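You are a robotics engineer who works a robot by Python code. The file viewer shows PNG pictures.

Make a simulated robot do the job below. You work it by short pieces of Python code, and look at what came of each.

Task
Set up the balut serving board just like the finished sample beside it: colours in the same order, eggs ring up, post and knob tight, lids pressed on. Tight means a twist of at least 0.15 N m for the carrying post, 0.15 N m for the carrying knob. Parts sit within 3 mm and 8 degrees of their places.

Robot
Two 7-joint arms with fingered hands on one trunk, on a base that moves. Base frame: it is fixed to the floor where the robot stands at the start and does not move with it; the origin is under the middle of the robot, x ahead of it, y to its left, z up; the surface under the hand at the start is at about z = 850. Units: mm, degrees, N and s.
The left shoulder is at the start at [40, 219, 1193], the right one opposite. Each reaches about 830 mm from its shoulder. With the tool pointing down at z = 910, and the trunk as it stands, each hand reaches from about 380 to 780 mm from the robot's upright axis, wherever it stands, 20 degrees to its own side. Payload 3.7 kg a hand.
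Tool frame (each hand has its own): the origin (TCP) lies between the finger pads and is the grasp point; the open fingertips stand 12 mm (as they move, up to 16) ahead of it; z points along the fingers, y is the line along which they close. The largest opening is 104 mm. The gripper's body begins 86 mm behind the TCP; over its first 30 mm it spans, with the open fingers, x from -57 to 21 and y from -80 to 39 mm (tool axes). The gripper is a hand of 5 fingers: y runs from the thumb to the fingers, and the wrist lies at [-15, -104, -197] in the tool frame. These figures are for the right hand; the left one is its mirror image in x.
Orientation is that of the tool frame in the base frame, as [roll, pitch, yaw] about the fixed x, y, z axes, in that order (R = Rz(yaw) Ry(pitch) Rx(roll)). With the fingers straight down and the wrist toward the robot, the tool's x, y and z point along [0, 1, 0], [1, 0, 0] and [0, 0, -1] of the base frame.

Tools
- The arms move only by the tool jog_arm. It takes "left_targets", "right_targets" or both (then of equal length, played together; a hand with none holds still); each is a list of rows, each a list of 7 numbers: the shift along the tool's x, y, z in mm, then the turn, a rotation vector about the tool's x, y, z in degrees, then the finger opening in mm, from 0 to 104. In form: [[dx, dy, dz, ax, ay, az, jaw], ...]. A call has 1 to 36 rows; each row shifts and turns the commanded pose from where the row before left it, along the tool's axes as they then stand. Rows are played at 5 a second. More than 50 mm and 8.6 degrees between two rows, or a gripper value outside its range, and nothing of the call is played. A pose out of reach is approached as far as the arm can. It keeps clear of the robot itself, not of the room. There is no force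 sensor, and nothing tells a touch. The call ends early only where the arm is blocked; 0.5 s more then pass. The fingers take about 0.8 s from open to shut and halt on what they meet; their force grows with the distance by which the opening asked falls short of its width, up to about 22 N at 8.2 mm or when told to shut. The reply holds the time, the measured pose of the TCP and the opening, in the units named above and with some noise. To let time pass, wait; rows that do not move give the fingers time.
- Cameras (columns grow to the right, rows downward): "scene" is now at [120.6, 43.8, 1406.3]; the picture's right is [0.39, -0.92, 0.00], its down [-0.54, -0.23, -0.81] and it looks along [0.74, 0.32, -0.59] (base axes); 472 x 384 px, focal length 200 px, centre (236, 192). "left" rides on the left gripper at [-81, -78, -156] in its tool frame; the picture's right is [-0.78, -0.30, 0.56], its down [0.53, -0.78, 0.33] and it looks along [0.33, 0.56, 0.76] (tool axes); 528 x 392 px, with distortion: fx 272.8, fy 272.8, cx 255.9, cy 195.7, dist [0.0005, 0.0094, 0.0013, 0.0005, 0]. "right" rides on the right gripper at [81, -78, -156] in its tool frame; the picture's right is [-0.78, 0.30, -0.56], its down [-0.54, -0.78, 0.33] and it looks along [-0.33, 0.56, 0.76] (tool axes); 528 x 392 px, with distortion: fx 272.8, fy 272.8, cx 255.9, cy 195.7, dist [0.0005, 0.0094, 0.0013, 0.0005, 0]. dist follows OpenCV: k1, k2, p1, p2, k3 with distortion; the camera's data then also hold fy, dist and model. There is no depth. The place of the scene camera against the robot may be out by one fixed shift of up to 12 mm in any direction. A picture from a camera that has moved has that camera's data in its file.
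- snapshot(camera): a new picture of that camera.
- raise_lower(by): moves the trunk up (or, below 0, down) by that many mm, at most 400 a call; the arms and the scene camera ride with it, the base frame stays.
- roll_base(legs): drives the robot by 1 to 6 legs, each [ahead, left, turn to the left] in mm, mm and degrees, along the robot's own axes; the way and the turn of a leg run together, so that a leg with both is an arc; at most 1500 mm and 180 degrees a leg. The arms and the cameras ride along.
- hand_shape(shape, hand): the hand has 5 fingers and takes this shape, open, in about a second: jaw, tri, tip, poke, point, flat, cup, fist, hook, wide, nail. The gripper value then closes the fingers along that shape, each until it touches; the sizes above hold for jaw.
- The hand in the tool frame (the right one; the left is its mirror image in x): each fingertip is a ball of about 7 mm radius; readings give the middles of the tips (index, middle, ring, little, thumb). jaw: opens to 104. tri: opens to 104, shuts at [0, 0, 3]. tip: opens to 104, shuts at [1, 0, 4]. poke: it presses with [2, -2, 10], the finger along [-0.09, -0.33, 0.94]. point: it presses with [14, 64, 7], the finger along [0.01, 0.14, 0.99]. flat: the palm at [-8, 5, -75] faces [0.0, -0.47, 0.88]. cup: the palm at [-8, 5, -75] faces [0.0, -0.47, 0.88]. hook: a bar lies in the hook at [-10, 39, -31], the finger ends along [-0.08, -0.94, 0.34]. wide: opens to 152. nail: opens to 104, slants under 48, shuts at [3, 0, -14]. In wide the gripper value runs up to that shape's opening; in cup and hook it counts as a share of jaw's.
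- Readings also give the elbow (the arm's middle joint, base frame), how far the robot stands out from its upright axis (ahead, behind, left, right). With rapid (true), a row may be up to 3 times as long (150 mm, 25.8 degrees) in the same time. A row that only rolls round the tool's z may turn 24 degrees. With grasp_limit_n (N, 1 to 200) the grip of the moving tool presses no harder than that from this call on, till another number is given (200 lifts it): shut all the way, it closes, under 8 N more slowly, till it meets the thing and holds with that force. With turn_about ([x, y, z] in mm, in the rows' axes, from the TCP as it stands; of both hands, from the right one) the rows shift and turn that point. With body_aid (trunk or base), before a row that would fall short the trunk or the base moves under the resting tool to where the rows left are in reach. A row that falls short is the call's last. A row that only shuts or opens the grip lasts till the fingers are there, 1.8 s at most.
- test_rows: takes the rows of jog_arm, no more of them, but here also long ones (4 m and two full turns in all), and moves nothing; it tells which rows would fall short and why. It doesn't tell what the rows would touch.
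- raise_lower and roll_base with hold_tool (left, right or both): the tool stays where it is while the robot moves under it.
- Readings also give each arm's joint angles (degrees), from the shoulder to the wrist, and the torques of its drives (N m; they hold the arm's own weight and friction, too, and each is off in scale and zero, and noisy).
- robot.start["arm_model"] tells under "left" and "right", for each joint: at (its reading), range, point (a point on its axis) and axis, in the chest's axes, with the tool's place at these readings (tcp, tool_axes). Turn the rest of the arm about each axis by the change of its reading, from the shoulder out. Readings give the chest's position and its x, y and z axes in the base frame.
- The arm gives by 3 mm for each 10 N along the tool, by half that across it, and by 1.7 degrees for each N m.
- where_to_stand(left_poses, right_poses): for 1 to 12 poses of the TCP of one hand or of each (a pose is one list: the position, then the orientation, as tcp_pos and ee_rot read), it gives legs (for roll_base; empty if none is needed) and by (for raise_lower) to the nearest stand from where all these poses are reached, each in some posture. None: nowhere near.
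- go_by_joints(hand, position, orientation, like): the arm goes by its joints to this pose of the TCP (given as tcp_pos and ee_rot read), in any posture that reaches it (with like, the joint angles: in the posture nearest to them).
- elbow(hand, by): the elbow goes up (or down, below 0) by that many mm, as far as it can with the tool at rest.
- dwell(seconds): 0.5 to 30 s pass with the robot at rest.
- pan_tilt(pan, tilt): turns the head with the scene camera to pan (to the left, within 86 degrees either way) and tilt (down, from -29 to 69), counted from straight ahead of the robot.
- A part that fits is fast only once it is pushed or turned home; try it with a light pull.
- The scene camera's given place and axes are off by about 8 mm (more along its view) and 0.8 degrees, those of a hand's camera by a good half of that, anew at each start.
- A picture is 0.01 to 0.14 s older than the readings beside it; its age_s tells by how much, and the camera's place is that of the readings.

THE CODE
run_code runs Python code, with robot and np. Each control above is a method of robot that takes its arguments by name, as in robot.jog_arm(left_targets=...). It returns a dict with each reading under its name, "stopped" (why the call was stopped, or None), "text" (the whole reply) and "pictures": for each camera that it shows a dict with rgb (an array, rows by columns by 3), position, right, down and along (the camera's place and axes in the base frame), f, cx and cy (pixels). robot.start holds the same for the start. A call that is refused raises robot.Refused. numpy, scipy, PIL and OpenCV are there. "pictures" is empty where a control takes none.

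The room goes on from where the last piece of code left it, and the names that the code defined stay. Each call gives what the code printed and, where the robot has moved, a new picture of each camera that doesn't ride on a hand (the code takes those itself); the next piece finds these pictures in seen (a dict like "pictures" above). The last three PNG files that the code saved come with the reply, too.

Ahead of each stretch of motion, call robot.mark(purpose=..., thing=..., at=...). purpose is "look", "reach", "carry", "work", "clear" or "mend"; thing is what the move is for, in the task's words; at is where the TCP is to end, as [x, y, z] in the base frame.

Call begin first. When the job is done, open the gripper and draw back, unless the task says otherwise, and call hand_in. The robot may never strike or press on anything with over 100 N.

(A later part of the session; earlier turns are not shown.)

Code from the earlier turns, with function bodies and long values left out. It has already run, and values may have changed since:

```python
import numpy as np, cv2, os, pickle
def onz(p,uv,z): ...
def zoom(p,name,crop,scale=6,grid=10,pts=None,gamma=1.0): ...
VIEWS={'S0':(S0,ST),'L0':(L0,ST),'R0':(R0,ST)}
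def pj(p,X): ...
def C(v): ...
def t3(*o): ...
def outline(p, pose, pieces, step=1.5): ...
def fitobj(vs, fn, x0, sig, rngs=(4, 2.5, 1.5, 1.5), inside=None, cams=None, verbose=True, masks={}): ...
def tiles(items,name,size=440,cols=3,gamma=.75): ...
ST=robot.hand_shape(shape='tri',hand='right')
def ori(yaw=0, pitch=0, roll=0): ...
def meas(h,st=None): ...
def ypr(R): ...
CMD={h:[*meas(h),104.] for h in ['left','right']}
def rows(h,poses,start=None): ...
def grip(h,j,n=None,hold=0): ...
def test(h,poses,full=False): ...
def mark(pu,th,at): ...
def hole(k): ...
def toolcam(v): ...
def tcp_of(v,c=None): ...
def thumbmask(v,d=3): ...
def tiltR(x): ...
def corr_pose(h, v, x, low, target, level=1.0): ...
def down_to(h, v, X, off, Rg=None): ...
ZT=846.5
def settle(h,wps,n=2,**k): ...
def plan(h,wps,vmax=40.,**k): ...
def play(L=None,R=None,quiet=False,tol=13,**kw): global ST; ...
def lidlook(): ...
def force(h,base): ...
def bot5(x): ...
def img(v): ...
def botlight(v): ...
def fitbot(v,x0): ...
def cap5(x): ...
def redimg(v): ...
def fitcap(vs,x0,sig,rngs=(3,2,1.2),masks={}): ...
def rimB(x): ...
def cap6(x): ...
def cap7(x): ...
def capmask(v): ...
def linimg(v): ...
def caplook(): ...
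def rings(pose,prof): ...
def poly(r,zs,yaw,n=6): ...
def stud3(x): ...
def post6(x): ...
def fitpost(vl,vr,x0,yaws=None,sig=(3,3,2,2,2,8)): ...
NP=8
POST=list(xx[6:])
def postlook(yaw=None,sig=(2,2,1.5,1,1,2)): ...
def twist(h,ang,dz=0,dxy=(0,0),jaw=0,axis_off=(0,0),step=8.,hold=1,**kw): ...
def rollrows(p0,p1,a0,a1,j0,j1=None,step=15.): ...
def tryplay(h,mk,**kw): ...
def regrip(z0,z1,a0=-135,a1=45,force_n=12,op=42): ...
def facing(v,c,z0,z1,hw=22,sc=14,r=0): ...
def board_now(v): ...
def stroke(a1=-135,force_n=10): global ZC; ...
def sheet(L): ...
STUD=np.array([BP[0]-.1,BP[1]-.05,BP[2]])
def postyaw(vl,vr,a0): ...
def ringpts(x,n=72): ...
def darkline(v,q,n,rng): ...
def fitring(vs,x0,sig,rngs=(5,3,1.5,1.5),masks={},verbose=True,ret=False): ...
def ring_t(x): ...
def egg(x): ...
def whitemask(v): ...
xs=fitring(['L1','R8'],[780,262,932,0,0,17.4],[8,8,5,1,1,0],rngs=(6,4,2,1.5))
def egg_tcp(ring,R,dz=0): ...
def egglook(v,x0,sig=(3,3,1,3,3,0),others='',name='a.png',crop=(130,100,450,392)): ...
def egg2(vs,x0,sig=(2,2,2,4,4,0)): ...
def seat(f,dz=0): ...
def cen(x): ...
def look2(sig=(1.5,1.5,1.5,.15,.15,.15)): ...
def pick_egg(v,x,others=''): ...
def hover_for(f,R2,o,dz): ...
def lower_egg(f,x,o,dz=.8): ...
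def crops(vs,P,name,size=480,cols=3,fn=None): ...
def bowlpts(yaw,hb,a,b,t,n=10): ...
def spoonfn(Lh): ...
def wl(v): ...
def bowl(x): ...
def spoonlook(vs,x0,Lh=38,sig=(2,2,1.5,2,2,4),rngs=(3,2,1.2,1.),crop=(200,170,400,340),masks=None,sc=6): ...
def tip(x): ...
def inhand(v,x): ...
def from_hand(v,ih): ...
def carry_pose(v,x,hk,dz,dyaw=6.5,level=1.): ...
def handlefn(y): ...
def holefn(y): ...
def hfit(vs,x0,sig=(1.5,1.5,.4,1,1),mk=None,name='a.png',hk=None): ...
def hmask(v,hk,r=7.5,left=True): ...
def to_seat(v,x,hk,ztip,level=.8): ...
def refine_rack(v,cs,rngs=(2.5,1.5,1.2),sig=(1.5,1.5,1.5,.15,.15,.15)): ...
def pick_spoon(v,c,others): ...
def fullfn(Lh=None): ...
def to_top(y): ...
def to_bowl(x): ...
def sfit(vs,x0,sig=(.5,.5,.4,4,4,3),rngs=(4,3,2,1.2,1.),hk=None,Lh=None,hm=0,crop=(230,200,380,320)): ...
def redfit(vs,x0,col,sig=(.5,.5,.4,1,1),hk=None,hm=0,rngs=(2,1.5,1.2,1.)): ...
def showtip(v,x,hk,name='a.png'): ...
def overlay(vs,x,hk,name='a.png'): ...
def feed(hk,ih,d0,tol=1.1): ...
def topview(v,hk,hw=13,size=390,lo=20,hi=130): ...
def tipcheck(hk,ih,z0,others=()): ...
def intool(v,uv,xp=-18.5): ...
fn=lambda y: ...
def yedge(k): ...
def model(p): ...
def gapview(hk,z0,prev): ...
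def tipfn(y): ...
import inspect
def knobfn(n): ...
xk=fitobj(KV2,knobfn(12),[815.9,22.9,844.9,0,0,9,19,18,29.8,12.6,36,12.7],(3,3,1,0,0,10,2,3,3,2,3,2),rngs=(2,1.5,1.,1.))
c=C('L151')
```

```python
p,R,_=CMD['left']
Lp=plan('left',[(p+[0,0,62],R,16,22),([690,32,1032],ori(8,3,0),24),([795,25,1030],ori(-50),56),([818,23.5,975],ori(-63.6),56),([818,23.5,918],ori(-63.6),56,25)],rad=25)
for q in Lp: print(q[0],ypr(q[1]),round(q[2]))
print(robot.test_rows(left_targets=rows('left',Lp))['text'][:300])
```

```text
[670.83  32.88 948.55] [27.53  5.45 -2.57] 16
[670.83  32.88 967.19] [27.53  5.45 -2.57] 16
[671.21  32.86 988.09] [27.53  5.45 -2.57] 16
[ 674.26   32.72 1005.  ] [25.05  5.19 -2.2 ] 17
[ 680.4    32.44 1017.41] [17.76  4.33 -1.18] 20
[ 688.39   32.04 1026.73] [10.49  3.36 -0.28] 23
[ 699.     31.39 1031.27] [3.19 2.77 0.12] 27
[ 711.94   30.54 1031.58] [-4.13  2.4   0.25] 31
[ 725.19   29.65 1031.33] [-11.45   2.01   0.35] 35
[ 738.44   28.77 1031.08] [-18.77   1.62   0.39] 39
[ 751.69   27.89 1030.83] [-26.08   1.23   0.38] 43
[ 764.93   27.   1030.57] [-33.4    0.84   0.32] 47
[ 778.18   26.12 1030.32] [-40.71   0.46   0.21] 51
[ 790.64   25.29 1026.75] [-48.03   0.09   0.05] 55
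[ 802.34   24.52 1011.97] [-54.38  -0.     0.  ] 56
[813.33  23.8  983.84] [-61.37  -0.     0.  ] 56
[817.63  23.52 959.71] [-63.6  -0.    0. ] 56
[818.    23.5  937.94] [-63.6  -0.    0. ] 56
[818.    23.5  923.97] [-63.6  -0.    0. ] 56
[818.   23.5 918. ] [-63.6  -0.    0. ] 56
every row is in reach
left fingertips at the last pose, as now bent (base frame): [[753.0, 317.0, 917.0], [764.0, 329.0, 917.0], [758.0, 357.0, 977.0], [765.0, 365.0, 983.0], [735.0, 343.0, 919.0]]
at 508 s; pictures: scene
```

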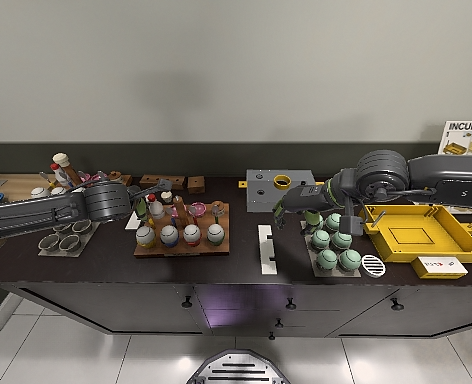

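```python
play(L=Lp[:4],quiet=True) if False else None
mark('reach','carrying knob',[817,23,874])
play(L=Lp+[Lp[-1]])
vs=look2()
KN=xk.copy()
x=fitobj(vs[:1],knobfn(12),KN,(3,3,0,0,0,0,0,0,0,0,0,0),rngs=(4,2,1.2),masks={vs[0]:thumbmask(vs[0])})
t,R=tcp_of(vs[0]);print(t,ypr(R))
zoom(VIEWS[vs[0]][0],'a.png',(0,0,528,392),3,grid=50,gamma=.7,pts=np.vstack([a for a,_ in outline(C(vs[0]),*knobfn(12)(x),2.5)]))
```

```text
21 rows, t 511.8 trunk [-434.0, 37.0]
left meas [817.11  23.82 922.4 ] [-63.7  -0.   -0.4] cmd [818.   23.5 918. ] [-63.6  -0.    0. ] open 54.9 J [78.5, 38.3, -81.4, 49.2, 114.4, -64.7, -61.3]
L152 board pts 53 med 0.07 [-0.26 -0.09  0.05  0.06  0.01 -0.13]
R152 board pts 68 med 0.08 [ 0.67  0.76  0.39  0.01  0.   -0.02]
[816.01  22.5  844.75   0.     0.    11.39  18.99  18.14  29.86  12.51  36.3   12.66] n 88 med 0.17 sd [0.07 0.05]
[816.61  22.75 922.61] [-63.56  -0.05  -0.26]
at 512 s; pictures: scene, a.png
```

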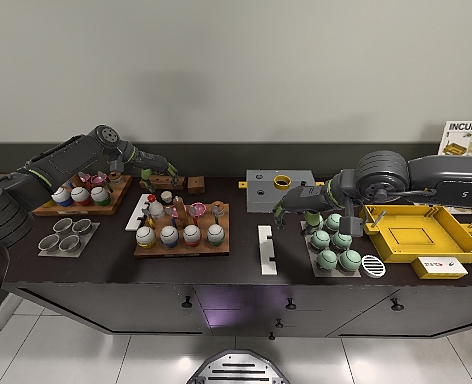

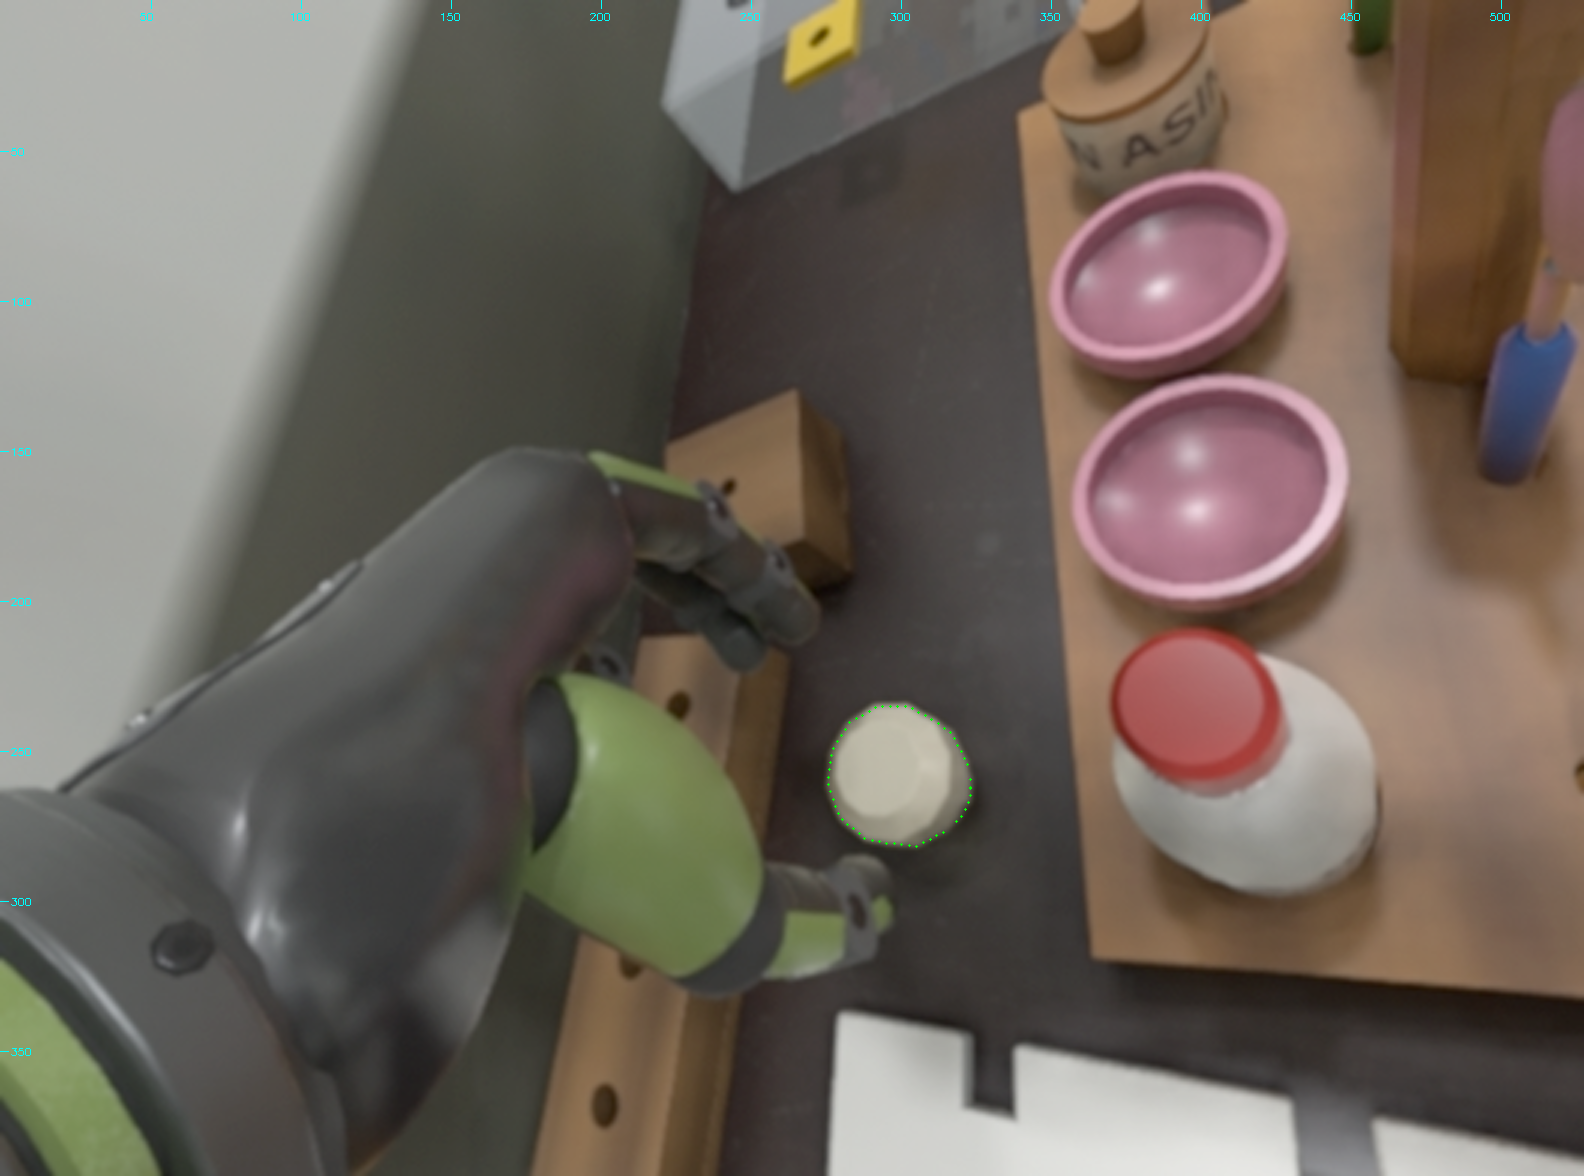

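```python
Rg=ori(-63.6)
pg=down_to('left',vs[0],[816.0,22.65,868.6],(0,-1.2,7.2),Rg);print(pg)
settle('left',[(pg,Rg,52,16)],1)
vs=look2()
t,R=tcp_of(vs[0]);print(t,ypr(R),'head in tool',R.T@(np.array([816,22.65,868.6])-t))
zoom(VIEWS[vs[0]][0],'a.png',(180,150,360,340),6,grid=20,gamma=.7,pts=np.vstack([a for a,_ in outline(C(vs[0]),*knobfn(12)(KN),2.5)]))
crops(vs[1:],rings(np.array([816,23,ZT]),[(50,0),(50,60)]),'b.png',size=800,cols=1);print(ST['left_fingertips'])
```

```text
[817.93  22.33 871.19]
6 rows, t 513.3 trunk [-434.0, 37.0]
left meas [816.33  21.65 874.5 ] [-63.4  -0.1  -0.4] cmd [817.93  22.33 871.19] [-63.6  -0.    0. ] open 53.7 J [73.3, 35.8, -79.8, 45.0, 114.1, -61.8, -65.7]
L153 board pts 41 med 0.06 [-1.55 -0.64 -0.38  0.04  0.05 -0.16]
R153 board pts 69 med 0.11 [ 0.54  0.69  0.34  0.02 -0.   -0.01]
[816.1   20.85 874.62] [-63.52  -0.05  -0.23] head in tool [ 0.73 -1.65  6.02]
[[-8.0, 34.2, 4.0], [7.9, 33.4, 3.6], [24.7, -6.7, -55.6], [36.1, -8.1, -61.9], [0.0, -35.1, 3.3]]
at 513 s; pictures: scene, a.png, b.png
```

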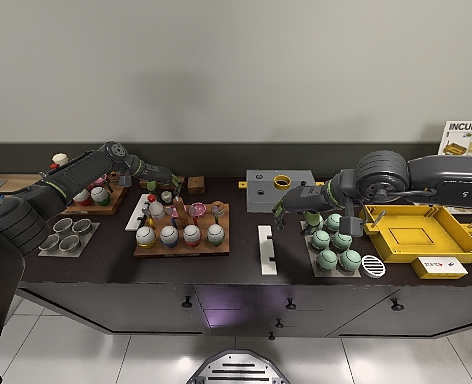

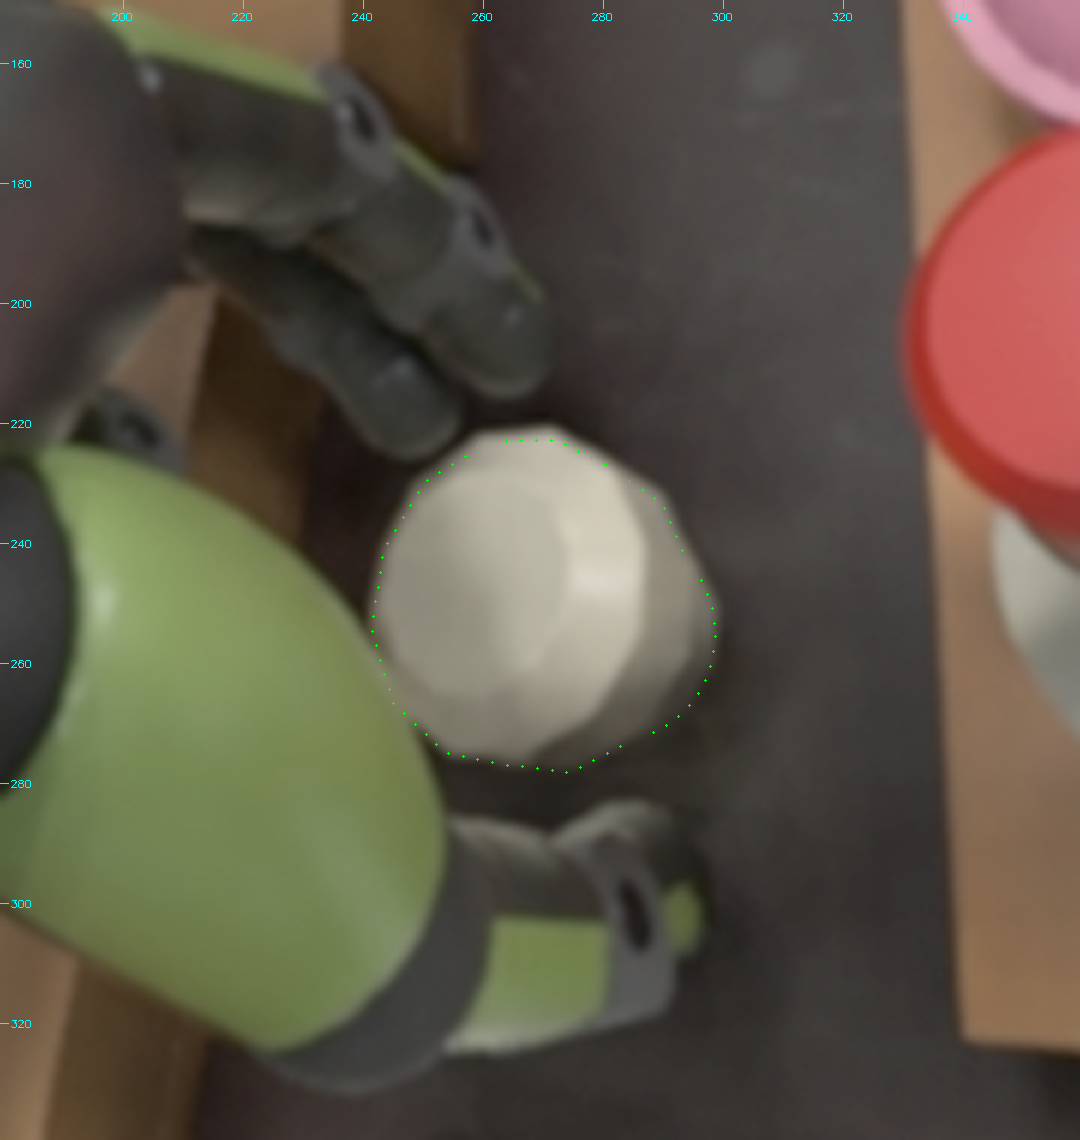

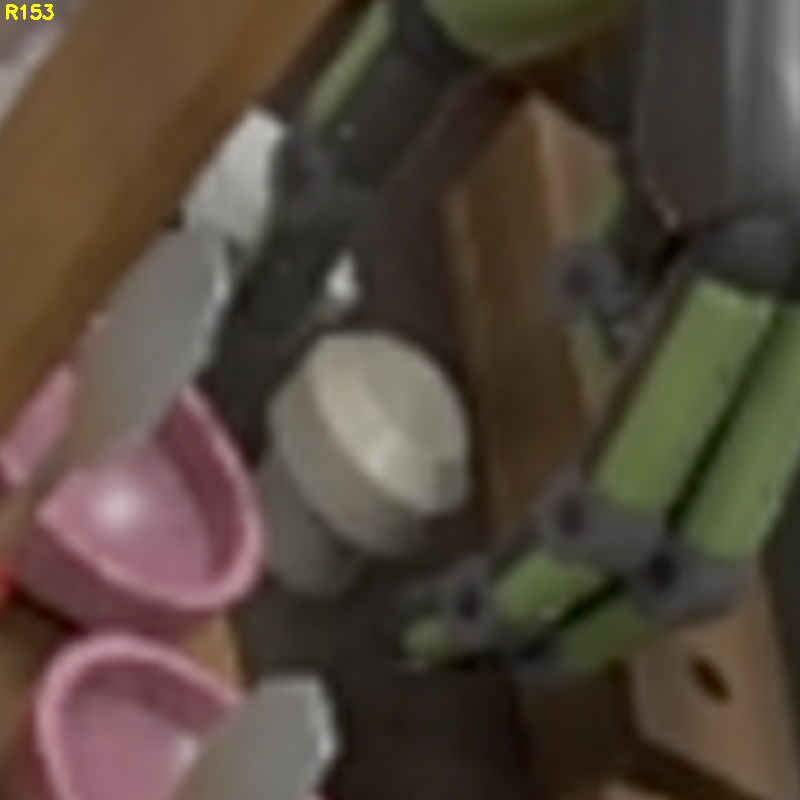

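```python
grip('left',0,12)
vs=look2()
KG=vs[0]
xg=fitobj(vs,knobfn(12),KN,(2,2,.5,3,3,8,0,0,0,0,0,0),rngs=(3,2,1.2,1),masks={vs[0]:thumbmask(vs[0])})
t,R=tcp_of(vs[0]);IH=inhand(vs[0],xg);print(t,ypr(R),'foot in tool',IH[0],'axis',IH[1][:,2])
zoom(VIEWS[vs[0]][0],'a.png',(210,190,330,320),9,grid=20,gamma=.7,pts=np.vstack([a for a,_ in outline(C(vs[0]),*knobfn(12)(xg),2.5)]))
tiles([(vs[1],*knobfn(12)(xg))],'b.png',size=600,cols=1)
```

```text
1 rows, t 515.0 trunk [-434.0, 37.0]
left meas [816.33  21.65 874.6 ] [-63.4  -0.1  -0.4] cmd [817.93  22.33 871.19] [-63.6  -0.    0. ] open 32.2 J [73.3, 35.8, -79.8, 45.1, 114.1, -61.8, -65.7]
tips [[-8.4, 22.2, 3.7], [8.1, 21.7, 3.5], [24.7, -7.3, -60.8], [36.1, -6.6, -66.1], [-0.9, -24.4, 2.1]]
L154 board pts 41 med 0.07 [-1.46 -0.56 -0.39  0.05  0.04 -0.15]
R154 board pts 69 med 0.11 [ 0.63  0.75  0.24  0.03  0.   -0.03]
[816.5   21.77 844.97   1.27  -1.29  13.4   18.99  18.14  29.86  12.51  36.3   12.66] n 123 med 0.18 sd [0.15 0.14 0.15 0.37 0.43]
[816.16  20.87 874.62] [-63.52  -0.06  -0.22] foot in tool [ 0.82 -0.63 29.65] axis [-0.03  0.01 -1.  ]
at 515 s; pictures: scene, a.png, b.png
```

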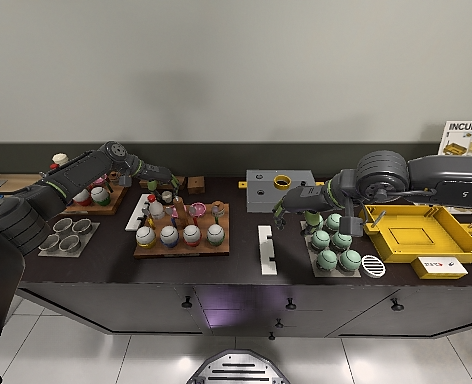

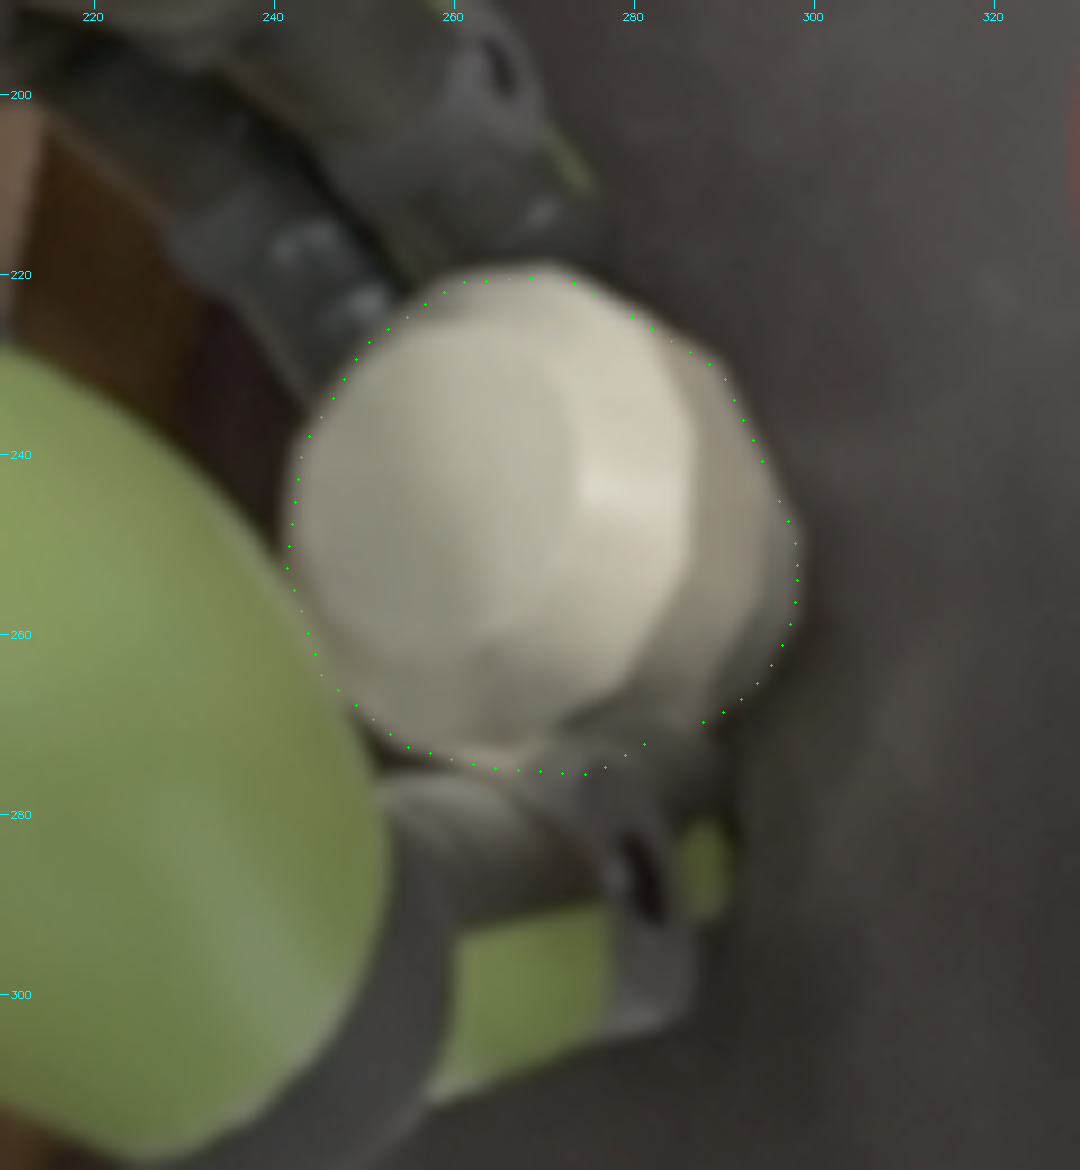

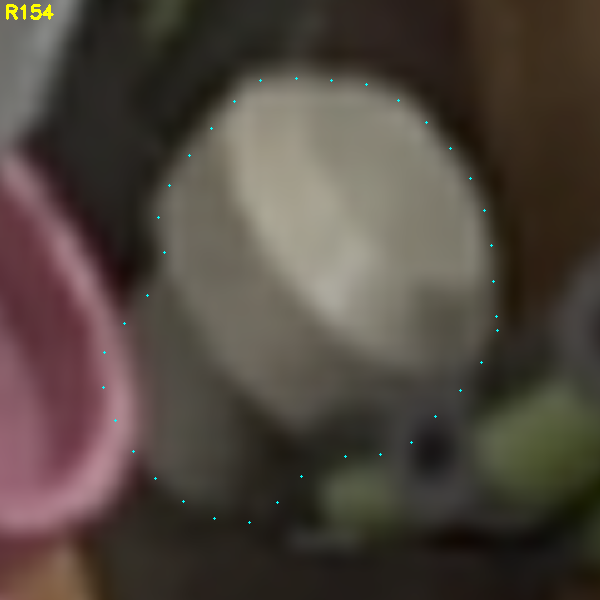

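```python
print(CMD['right'][0],ypr(CMD['right'][1]),meas('right')[0],ST['right_joint angles'])
def camat(v,t,R):
    tc=dict(toolcam(v));q=dict(tc);q['position']=t+R@tc['position']
    for k in ('right','down','along'): q[k]=R@tc[k]
    return q
t,R=tcp_of('R154')
y,pi_,ro=ypr(CMD['right'][1])
for dz,dp,dy in ((0,0,0),(0,15,0),(0,15,-5),(30,12,-5),(80,0,-3),(20,18,-8)):
    Rn=ori(y+dy,pi_+dp,ro);c=camat('R154',t+[0,0,dz],Rn)
    r=robot.test_rows(right_targets=rows('right',[(CMD['right'][0]+[0,0,dz],Rn,CMD['right'][2])]))
    print(dz,dp,dy,c['position'],pj(c,np.array([[677.5,-74.6,1035],[677.5,-74.6,997],[677.5,-74.6,871]])).round().tolist(),r['text'][:100])
# stud from recent left views
PV=[v for v in ('L151','L150','L149','L143','L139','L135','L130','L122','L117','L107')]
print(POST,STUD,NP)
crops(PV+['L152','L145'],rings(np.array([677.55,-74.6,990]),[(16,0),(16,20)]),'a.png',size=400,cols=4)
```

```text
[ 596.58 -373.7   992.6 ] [59.69 -1.   -0.3 ] [ 594.61 -374.34  988.1 ] [113.1, 56.4, -119.3, 124.9, -90.3, 39.1, -172.3]
0 0 0 [ 483.3  -400.35 1146.25] [[307.0, -48.0], [284.0, -15.0], [232.0, 60.0]] every row is in reach
right fingertips at the last pose, as now bent (base frame): [[687.0, -89.0, 9
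0 15 0 [ 464.02 -433.34 1120.43] [[264.0, 14.0], [247.0, 39.0], [201.0, 103.0]] right hand would fall short: row 1 (row 1: joint 3, 7 at its end (1 is at the shoulder); short by 1.
0 15 -5 [ 459.3  -421.81 1120.43] [[248.0, -1.0], [230.0, 26.0], [186.0, 95.0]] every row is in reach
right fingertips at the last pose, as now bent (base frame): [[689.0, -88.0, 9
30 12 -5 [ 463.39 -416.03 1156.38] [[241.0, 10.0], [224.0, 35.0], [184.0, 100.0]] every row is in reach
right fingertips at the last pose, as now bent (base frame): [[689.0, -88.0, 1
80 0 -3 [ 482.05 -394.54 1226.25] [[253.0, 7.0], [238.0, 30.0], [201.0, 87.0]] every row is in reach
right fingertips at the last pose, as now bent (base frame): [[688.0, -89.0, 1
20 18 -8 [ 452.76 -420.01 1134.11] [[222.0, 16.0], [206.0, 41.0], [165.0, 108.0]] every row is in reach
right fingertips at the last pose, as now bent (base frame): [[691.0, -88.0, 1
[np.float64(12.278092375402132), np.float64(126.21665126243708), np.float64(3.615448010240737), np.float64(9.39708955387503)] [677.55 -74.6  870.83] 8
at 515 s; pictures: scene, a.png
```

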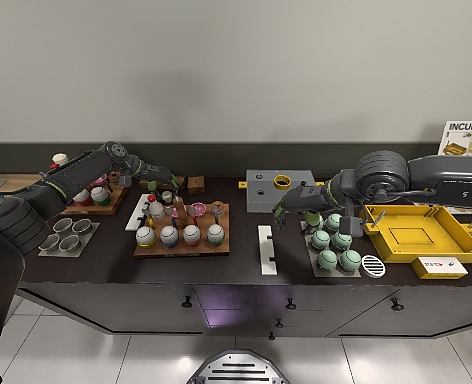

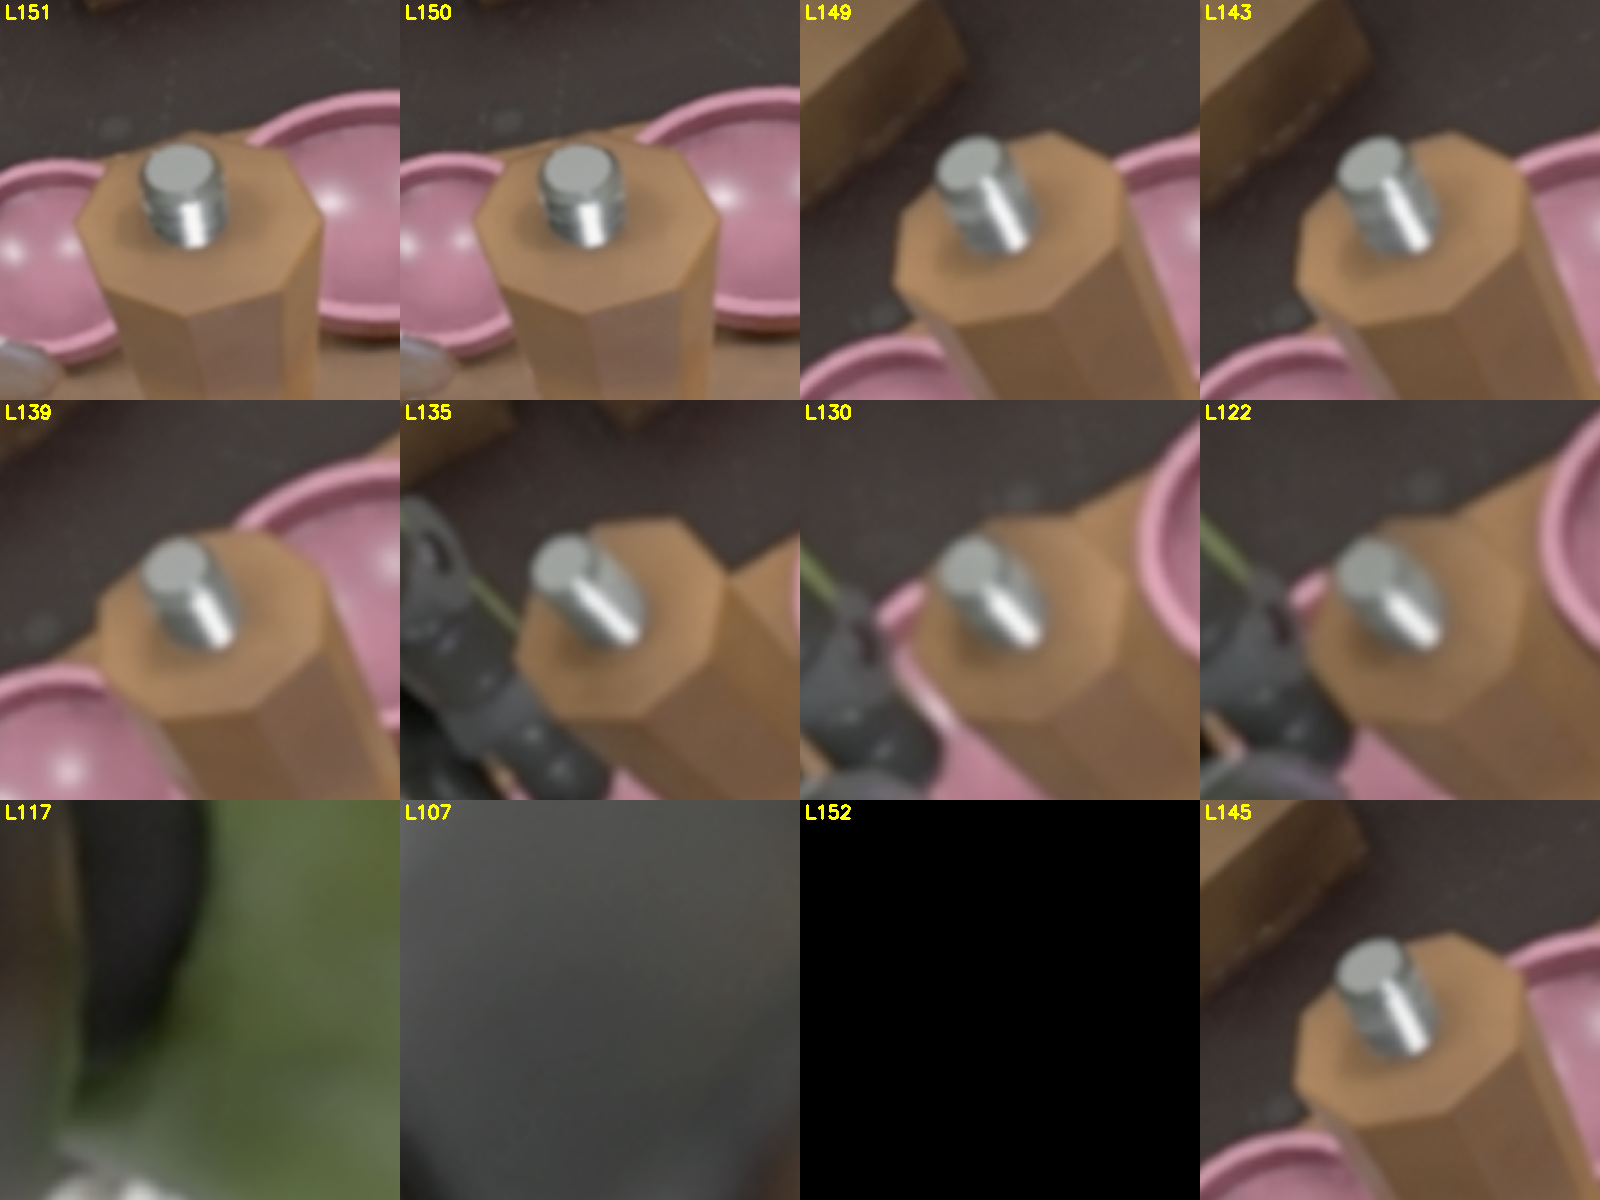

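```python
PV=['L151','L150','L149','L139','L135','L130']
best=None
for y0 in (0,11,22,33):
    x=fitobj(PV,post6,np.r_[STUD,0,0,y0,12.28,126.2,3.8,9.0],(1,1,0,.5,.5,10,.3,2,.4,2),rngs=(3,2,1.2,1))
    if y0==0: xs=[]
    xs.append(x)
Rr=ori(53,-1+19,-.3);pr=CMD['right'][0]+[0,0,25]
c=camat('R154',tcp_of('R154')[0]+[0,0,25],Rr);print(pj(c,np.array([[677.5,-74.6,1035],[677.5,-74.6,997],[677.5,-74.6,871]])).round())
Rp=plan('right',[(pr,Rr,None,10)]);print(len(Rp),robot.test_rows(right_targets=rows('right',Rp))['text'][:300])
```

```text
[677.51 -74.51 870.83  -0.06   0.13  -5.84  12.38 125.12   3.8   10.63] n 1094 med 0.27 sd [0.04 0.02 0.01 0.03 0.18]
[677.53 -74.38 870.83   0.01   0.19  -6.67  12.44 124.94   3.81  10.57] n 1097 med 0.25 sd [0.04 0.04 0.02 0.02 0.15]
[677.6  -74.37 870.83   0.02   0.19  37.73  12.44 124.79   3.81  10.63] n 1088 med 0.24 sd [0.04 0.02 0.01 0.03 0.21]
[677.56 -74.45 870.83  -0.03   0.18  38.09  12.44 124.95   3.82  10.55] n 1092 med 0.25 sd [0.04 0.02 0.01 0.03 0.21]
[[222.  26.]
 [207.  51.]
 [166. 115.]]
7 every row is in reach
right fingertips at the last pose, as now bent (base frame): [[690.0, -88.0, 1019.0], [706.0, -93.0, 1019.0], [709.0, -146.0, 1065.0], [719.0, -153.0, 1071.0], [685.0, -140.0, 1003.0]]
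at 515 s; pictures: scene
```

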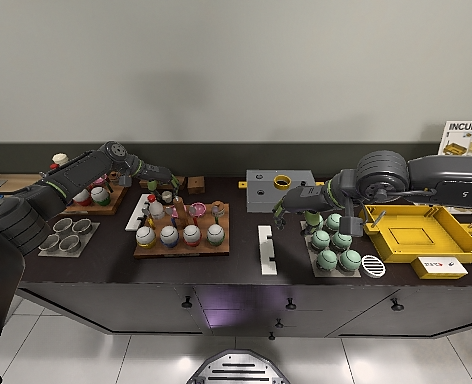

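```python
PX=xs[-1].copy();ST_TOP=np.array([677.95,-74.45,1006.4]);ZW=995.8
p,R,_=CMD['left'];Rk=ori(-40)
tgt=ST_TOP+[0,0,14]-Rk@IH[0]+[1.3,.6,-3.5];print(tgt)
Lp=plan('left',[(p+[0,0,25],R,0,14),([815,18,1010],R,0),([770,-15,1075],ori(-55),0),(tgt+[0,0,25],Rk,0),(tgt,Rk,0,12)],rad=40)
for q in Lp: print(q[0],ypr(q[1]))
r=robot.test_rows(left_targets=rows('left',Lp));print(r['text'][:200])
if 'every row' in r['text']:
    mark('carry','carrying knob',tgt+[0,0,-18])
    play(L=Lp+[Lp[-1]],R=Rp)
    vs=look2()
    x0=np.r_[from_hand(vs[0],IH),KN[6:]];print(x0[:6])
    x=fitobj(vs,knobfn(12),x0,(2,2,2,3,3,8,0,0,0,0,0,0),rngs=(3,2,1.2,1),masks={vs[0]:thumbmask(vs[0])})
    ih=inhand(vs[0],x);print(ih[0],ih[1][:,2])
    ov=lambda v:np.vstack([a for a,_ in outline(C(v),*knobfn(12)(x),2.5)]+[a for a,_ in outline(C(v),*post6(PX),2.5)])
    crops(vs,rings(np.array([678,-74.5,975]),[(30,0),(30,90)]),'a.png',size=900,cols=2,fn=ov)
```

```text
[ 679.2   -74.88 1046.55]
[817.93  22.33 878.6 ] [-63.6  -0.    0. ]
[817.9   22.29 891.98] [-63.6  -0.    0. ]
[817.62  21.87 908.21] [-63.6  -0.    0. ]
[816.93  20.85 935.  ] [-63.6  -0.    0. ]
[815.99  19.46 971.61] [-63.6  -0.    0. ]
[ 810.23   14.69 1007.55] [-63.6  -0.    0. ]
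[ 794.97    3.31 1038.92] [-59.77  -0.     0.  ]
[ 773.15  -12.35 1063.57] [-55.93  -0.     0.  ]
[ 745.71  -30.99 1073.6 ] [-51.02  -0.     0.  ]
[ 718.32  -49.08 1073.03] [-46.46  -0.     0.  ]
[ 697.16  -63.04 1072.23] [-42.97  -0.     0.  ]
[ 683.43  -72.09 1070.49] [-40.53  -0.     0.  ]
[ 679.4   -74.75 1063.33] [-40.  -0.   0.]
[ 679.2   -74.88 1052.31] [-40.  -0.   0.]
[ 679.2   -74.88 1046.55] [-40.  -0.   0.]
every row is in reach
left fingertips at the last pose, as now bent (base frame): [[675.0, 174.0, 1046.0], [680.0, 190.0, 1047.0], [657.0, 215.0, 1111.0], [661.0, 226.0, 1117.0], [634.0, 196.0, 1047.0
16 rows, t 519.2 trunk [-434.0, 37.0]
left meas [ 677.25  -76.82 1049.5 ] [-40.   -0.1  -0.1] cmd [ 679.2   -74.88 1046.55] [-40.  -0.   0.] open 31.9 J [97.5, 56.6, -89.6, 111.8, 85.6, -59.1, 18.2]
right meas [ 595.69 -372.52 1013.2 ] [53.   18.1  -0.32] cmd [ 596.58 -373.7  1017.6 ] [53.  18.  -0.3] open 38.6 J [108.3, 70.1, -117.1, 133.4, -111.0, 25.0, -158.0]
L155 board pts 77 med 0.11 [-0.89 -1.32 -0.16 -0.05  0.06 -0.07]
R155 board pts 80 med 0.10 [-1.58 -1.69 -0.89  0.    0.1  -0.08]
[ 677.55  -76.73 1019.51    1.74   -0.58   36.66]
[ 677.14  -76.62 1019.87    1.03    0.69   36.51   18.99   18.14   29.86   12.51   36.3    12.66] n 151 med 0.12 sd [0.11 0.12 0.08 0.33 0.36]
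[ 0.63 -1.   29.3 ] [-0.01  0.02 -1.  ]
at 519 s; pictures: scene, a.png
```

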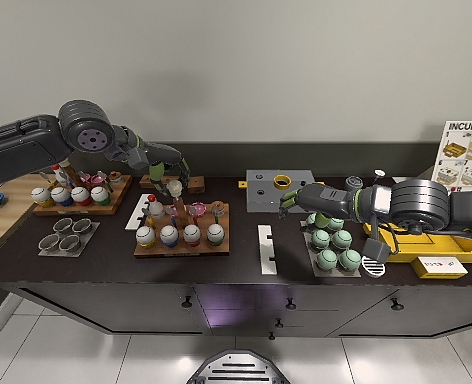

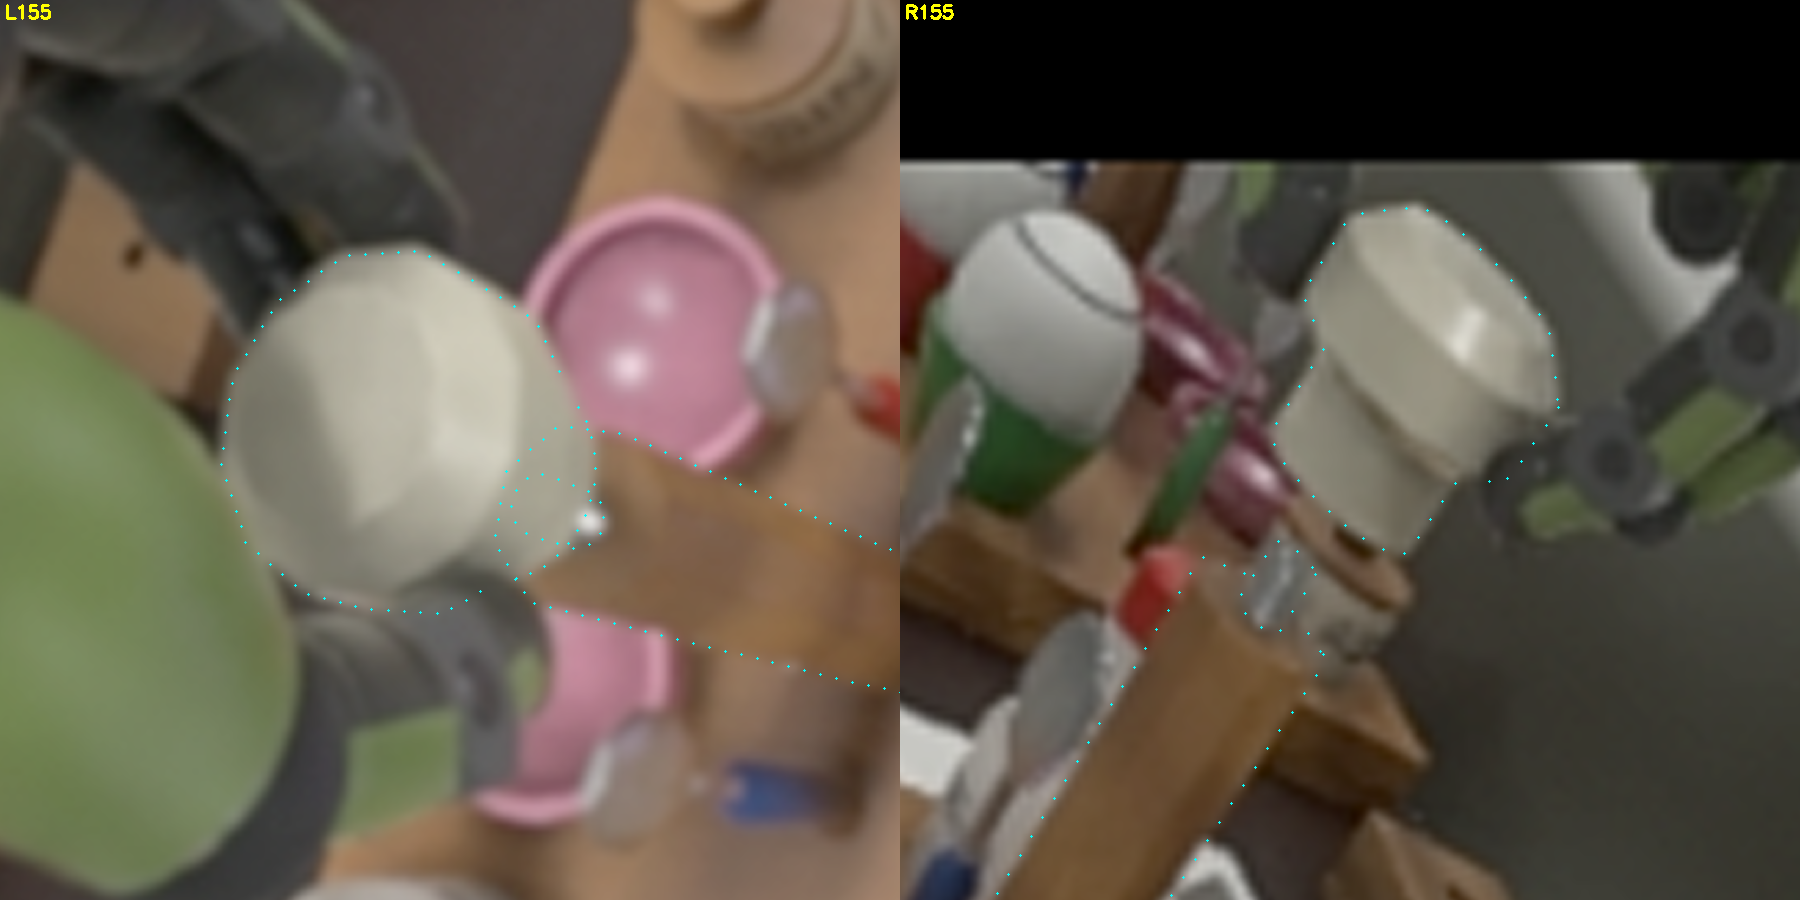

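```python
def knobmask(v,x,d=2):
    m=np.zeros(VIEWS[v][0]['rgb'].shape[:2],np.uint8);pose,pcs=knobfn(12)(x)
    for pr_,_ in pcs: cv2.fillConvexPoly(m,cv2.convexHull(np.round(pj(C(v),rings(pose,pr_))).astype(np.int32)),1)
    return cv2.dilate(m,np.ones((2*d+1,2*d+1),np.uint8))
def post_only(x): return x[:5],[(poly(x[6],[55,x[7]],x[5],8),False)]
def knoblook(vs,x0,sig=(2,2,2,2,2,6),show=True,rngs=(3,2,1.2,1)):
    x=fitobj(vs,knobfn(12),np.r_[x0[:6],KN[6:]],tuple(sig)+(0,)*6,rngs=rngs,masks={v:thumbmask(v) for v in vs if v[0]=='L'})
    px=fitobj(vs,post_only,PX,(1,1,0,.3,.3,4,0,0,0,0),rngs=(2,1.2,1),masks={v:knobmask(v,x) for v in vs})
    top=px[:3]+tiltR(px)@np.array([0,0,125.]);print('post top',top,'knob foot - post top',x[:3]-top)
    if show:
        ov=lambda v:np.vstack([a for a,_ in outline(C(v),*knobfn(12)(x),2.5)]+[a for a,_ in outline(C(v),*post_only(px),2.5)])
        crops(vs,rings(np.array([678,-74.5,975]),[(28,0),(28,75)]),'a.png',size=800,cols=2,fn=ov)
    return x,top
x,top=knoblook(vs,x,show=False)
pn,Rn=corr_pose('left',vs[0],x,(0,0,0),[top[0],top[1],1008.8],level=0.0)
settle('left',[(pn,Rn,0,6)],2)
vs=look2()
x,top=knoblook(vs,from_hand(vs[0],inhand('L155',x)))
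```

```text
[ 677.25  -76.72 1019.87    0.55    0.39   32.74   18.99   18.14   29.86   12.51   36.3    12.66] n 148 med 0.14 sd [0.1  0.12 0.08 0.35 0.34]
[677.44 -74.6  870.83  -0.07   0.21  36.53  12.44 124.95   3.82  10.55] n 113 med 0.16 sd [0.26 0.21 0.11 0.15 0.97]
post top [677.91 -74.44 995.83] knob foot - post top [-0.66 -2.28 24.04]
foot [ 677.25  -76.72 1019.87] err [-0.66 -2.28 11.07] move [  0.66   2.28 -11.07]
5 rows, t 520.4 trunk [-434.0, 37.0]
left meas [ 679.78  -75.7  1039.7 ] [-40.   -0.1  -0.1] cmd [ 679.86  -72.6  1035.48] [-40.  -0.   0.] open 31.9 J [98.3, 56.9, -92.3, 111.8, 85.3, -57.0, 18.0]
L156 board pts 74 med 0.12 [-0.61 -0.72  0.52  0.04  0.04 -0.1 ]
R156 board pts 80 med 0.10 [-1.49 -1.6  -0.86 -0.01  0.1  -0.07]
[ 678.17  -75.   1009.65    1.06    0.17   38.18   18.99   18.14   29.86   12.51   36.3    12.66] n 145 med 0.12 sd [0.1  0.12 0.09 0.32 0.3 ]
[677.42 -74.49 870.83   0.     0.17  36.38  12.44 124.95   3.82  10.55] n 100 med 0.15 sd [0.32 0.25 0.14 0.19 1.49]
post top [677.79 -74.5  995.83] knob foot - post top [ 0.38 -0.5  13.82]
at 520 s; pictures: scene, a.png
```

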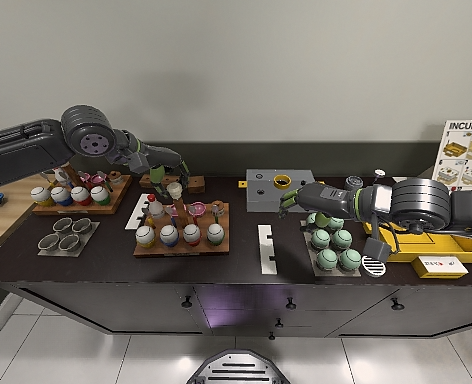

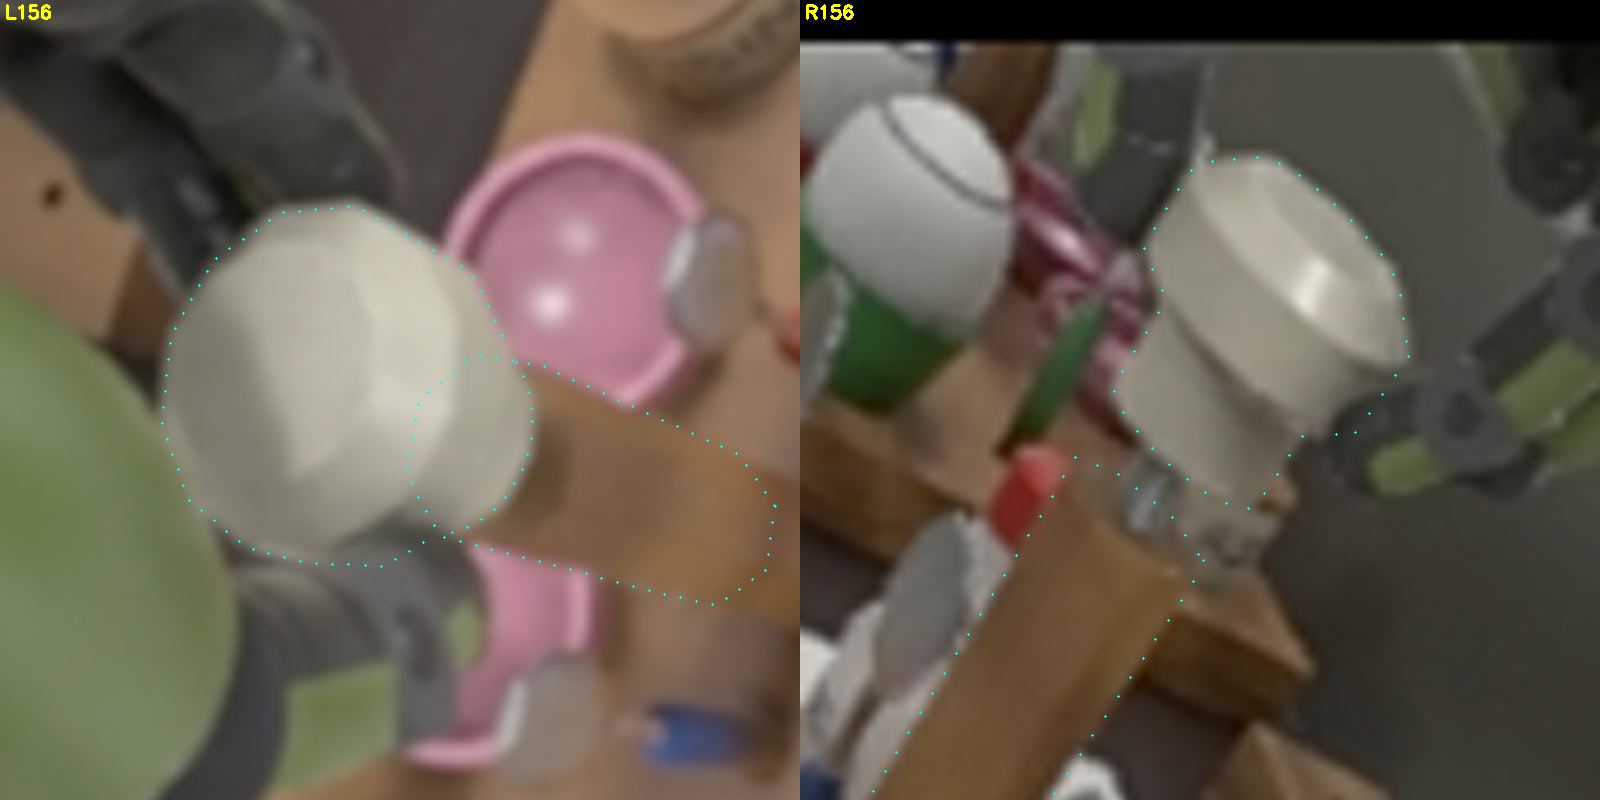

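```python
TQ0=list(ST['left_joint torques']);IH=inhand(vs[0],x)
p,R,_=CMD['left']
settle('left',[(p+[-.3,.4,-7],R,0,3)],2)
print(TQ0,ST['left_joint torques'],force('left',TQ0))
vs=look2()
x,top=knoblook(vs,from_hand(vs[0],IH));print(IH[0],inhand(vs[0],x)[0])
```

```text
5 rows, t 521.4 trunk [-434.0, 37.0]
left meas [ 678.88  -74.46 1030.4 ] [-40.   -0.2  -0.2] cmd [ 679.56  -72.2  1028.48] [-40.  -0.   0.] open 31.7 J [97.4, 57.1, -92.7, 112.0, 84.4, -56.2, 18.1]
[9.27, -1.5, 5.35, -1.1, -0.13, 0.92, -0.01] [9.74, -0.25, 6.06, -0.73, -0.23, 1.21, 0.02] [-0.41  0.32 -1.62]
L157 board pts 74 med 0.09 [-0.76 -0.84  0.41 -0.01  0.06 -0.09]
R157 board pts 79 med 0.10 [-1.62 -1.66 -0.79 -0.01  0.09 -0.06]
[ 677.85  -74.65 1001.2    -0.34    0.03   38.43   18.99   18.14   29.86   12.51   36.3    12.66] n 142 med 0.10 sd [0.1  0.12 0.08 0.32 0.3 ]
[677.68 -74.28 870.83   0.19   0.05  35.91  12.44 124.95   3.82  10.55] n 96 med 0.14 sd [0.23 0.24 0.17 0.16 1.42]
post top [677.78 -74.69 995.83] knob foot - post top [0.07 0.04 5.37]
[ 0.6  -0.87 29.28] [ 0.18 -0.63 29.45]
at 521 s; pictures: scene, a.png
```

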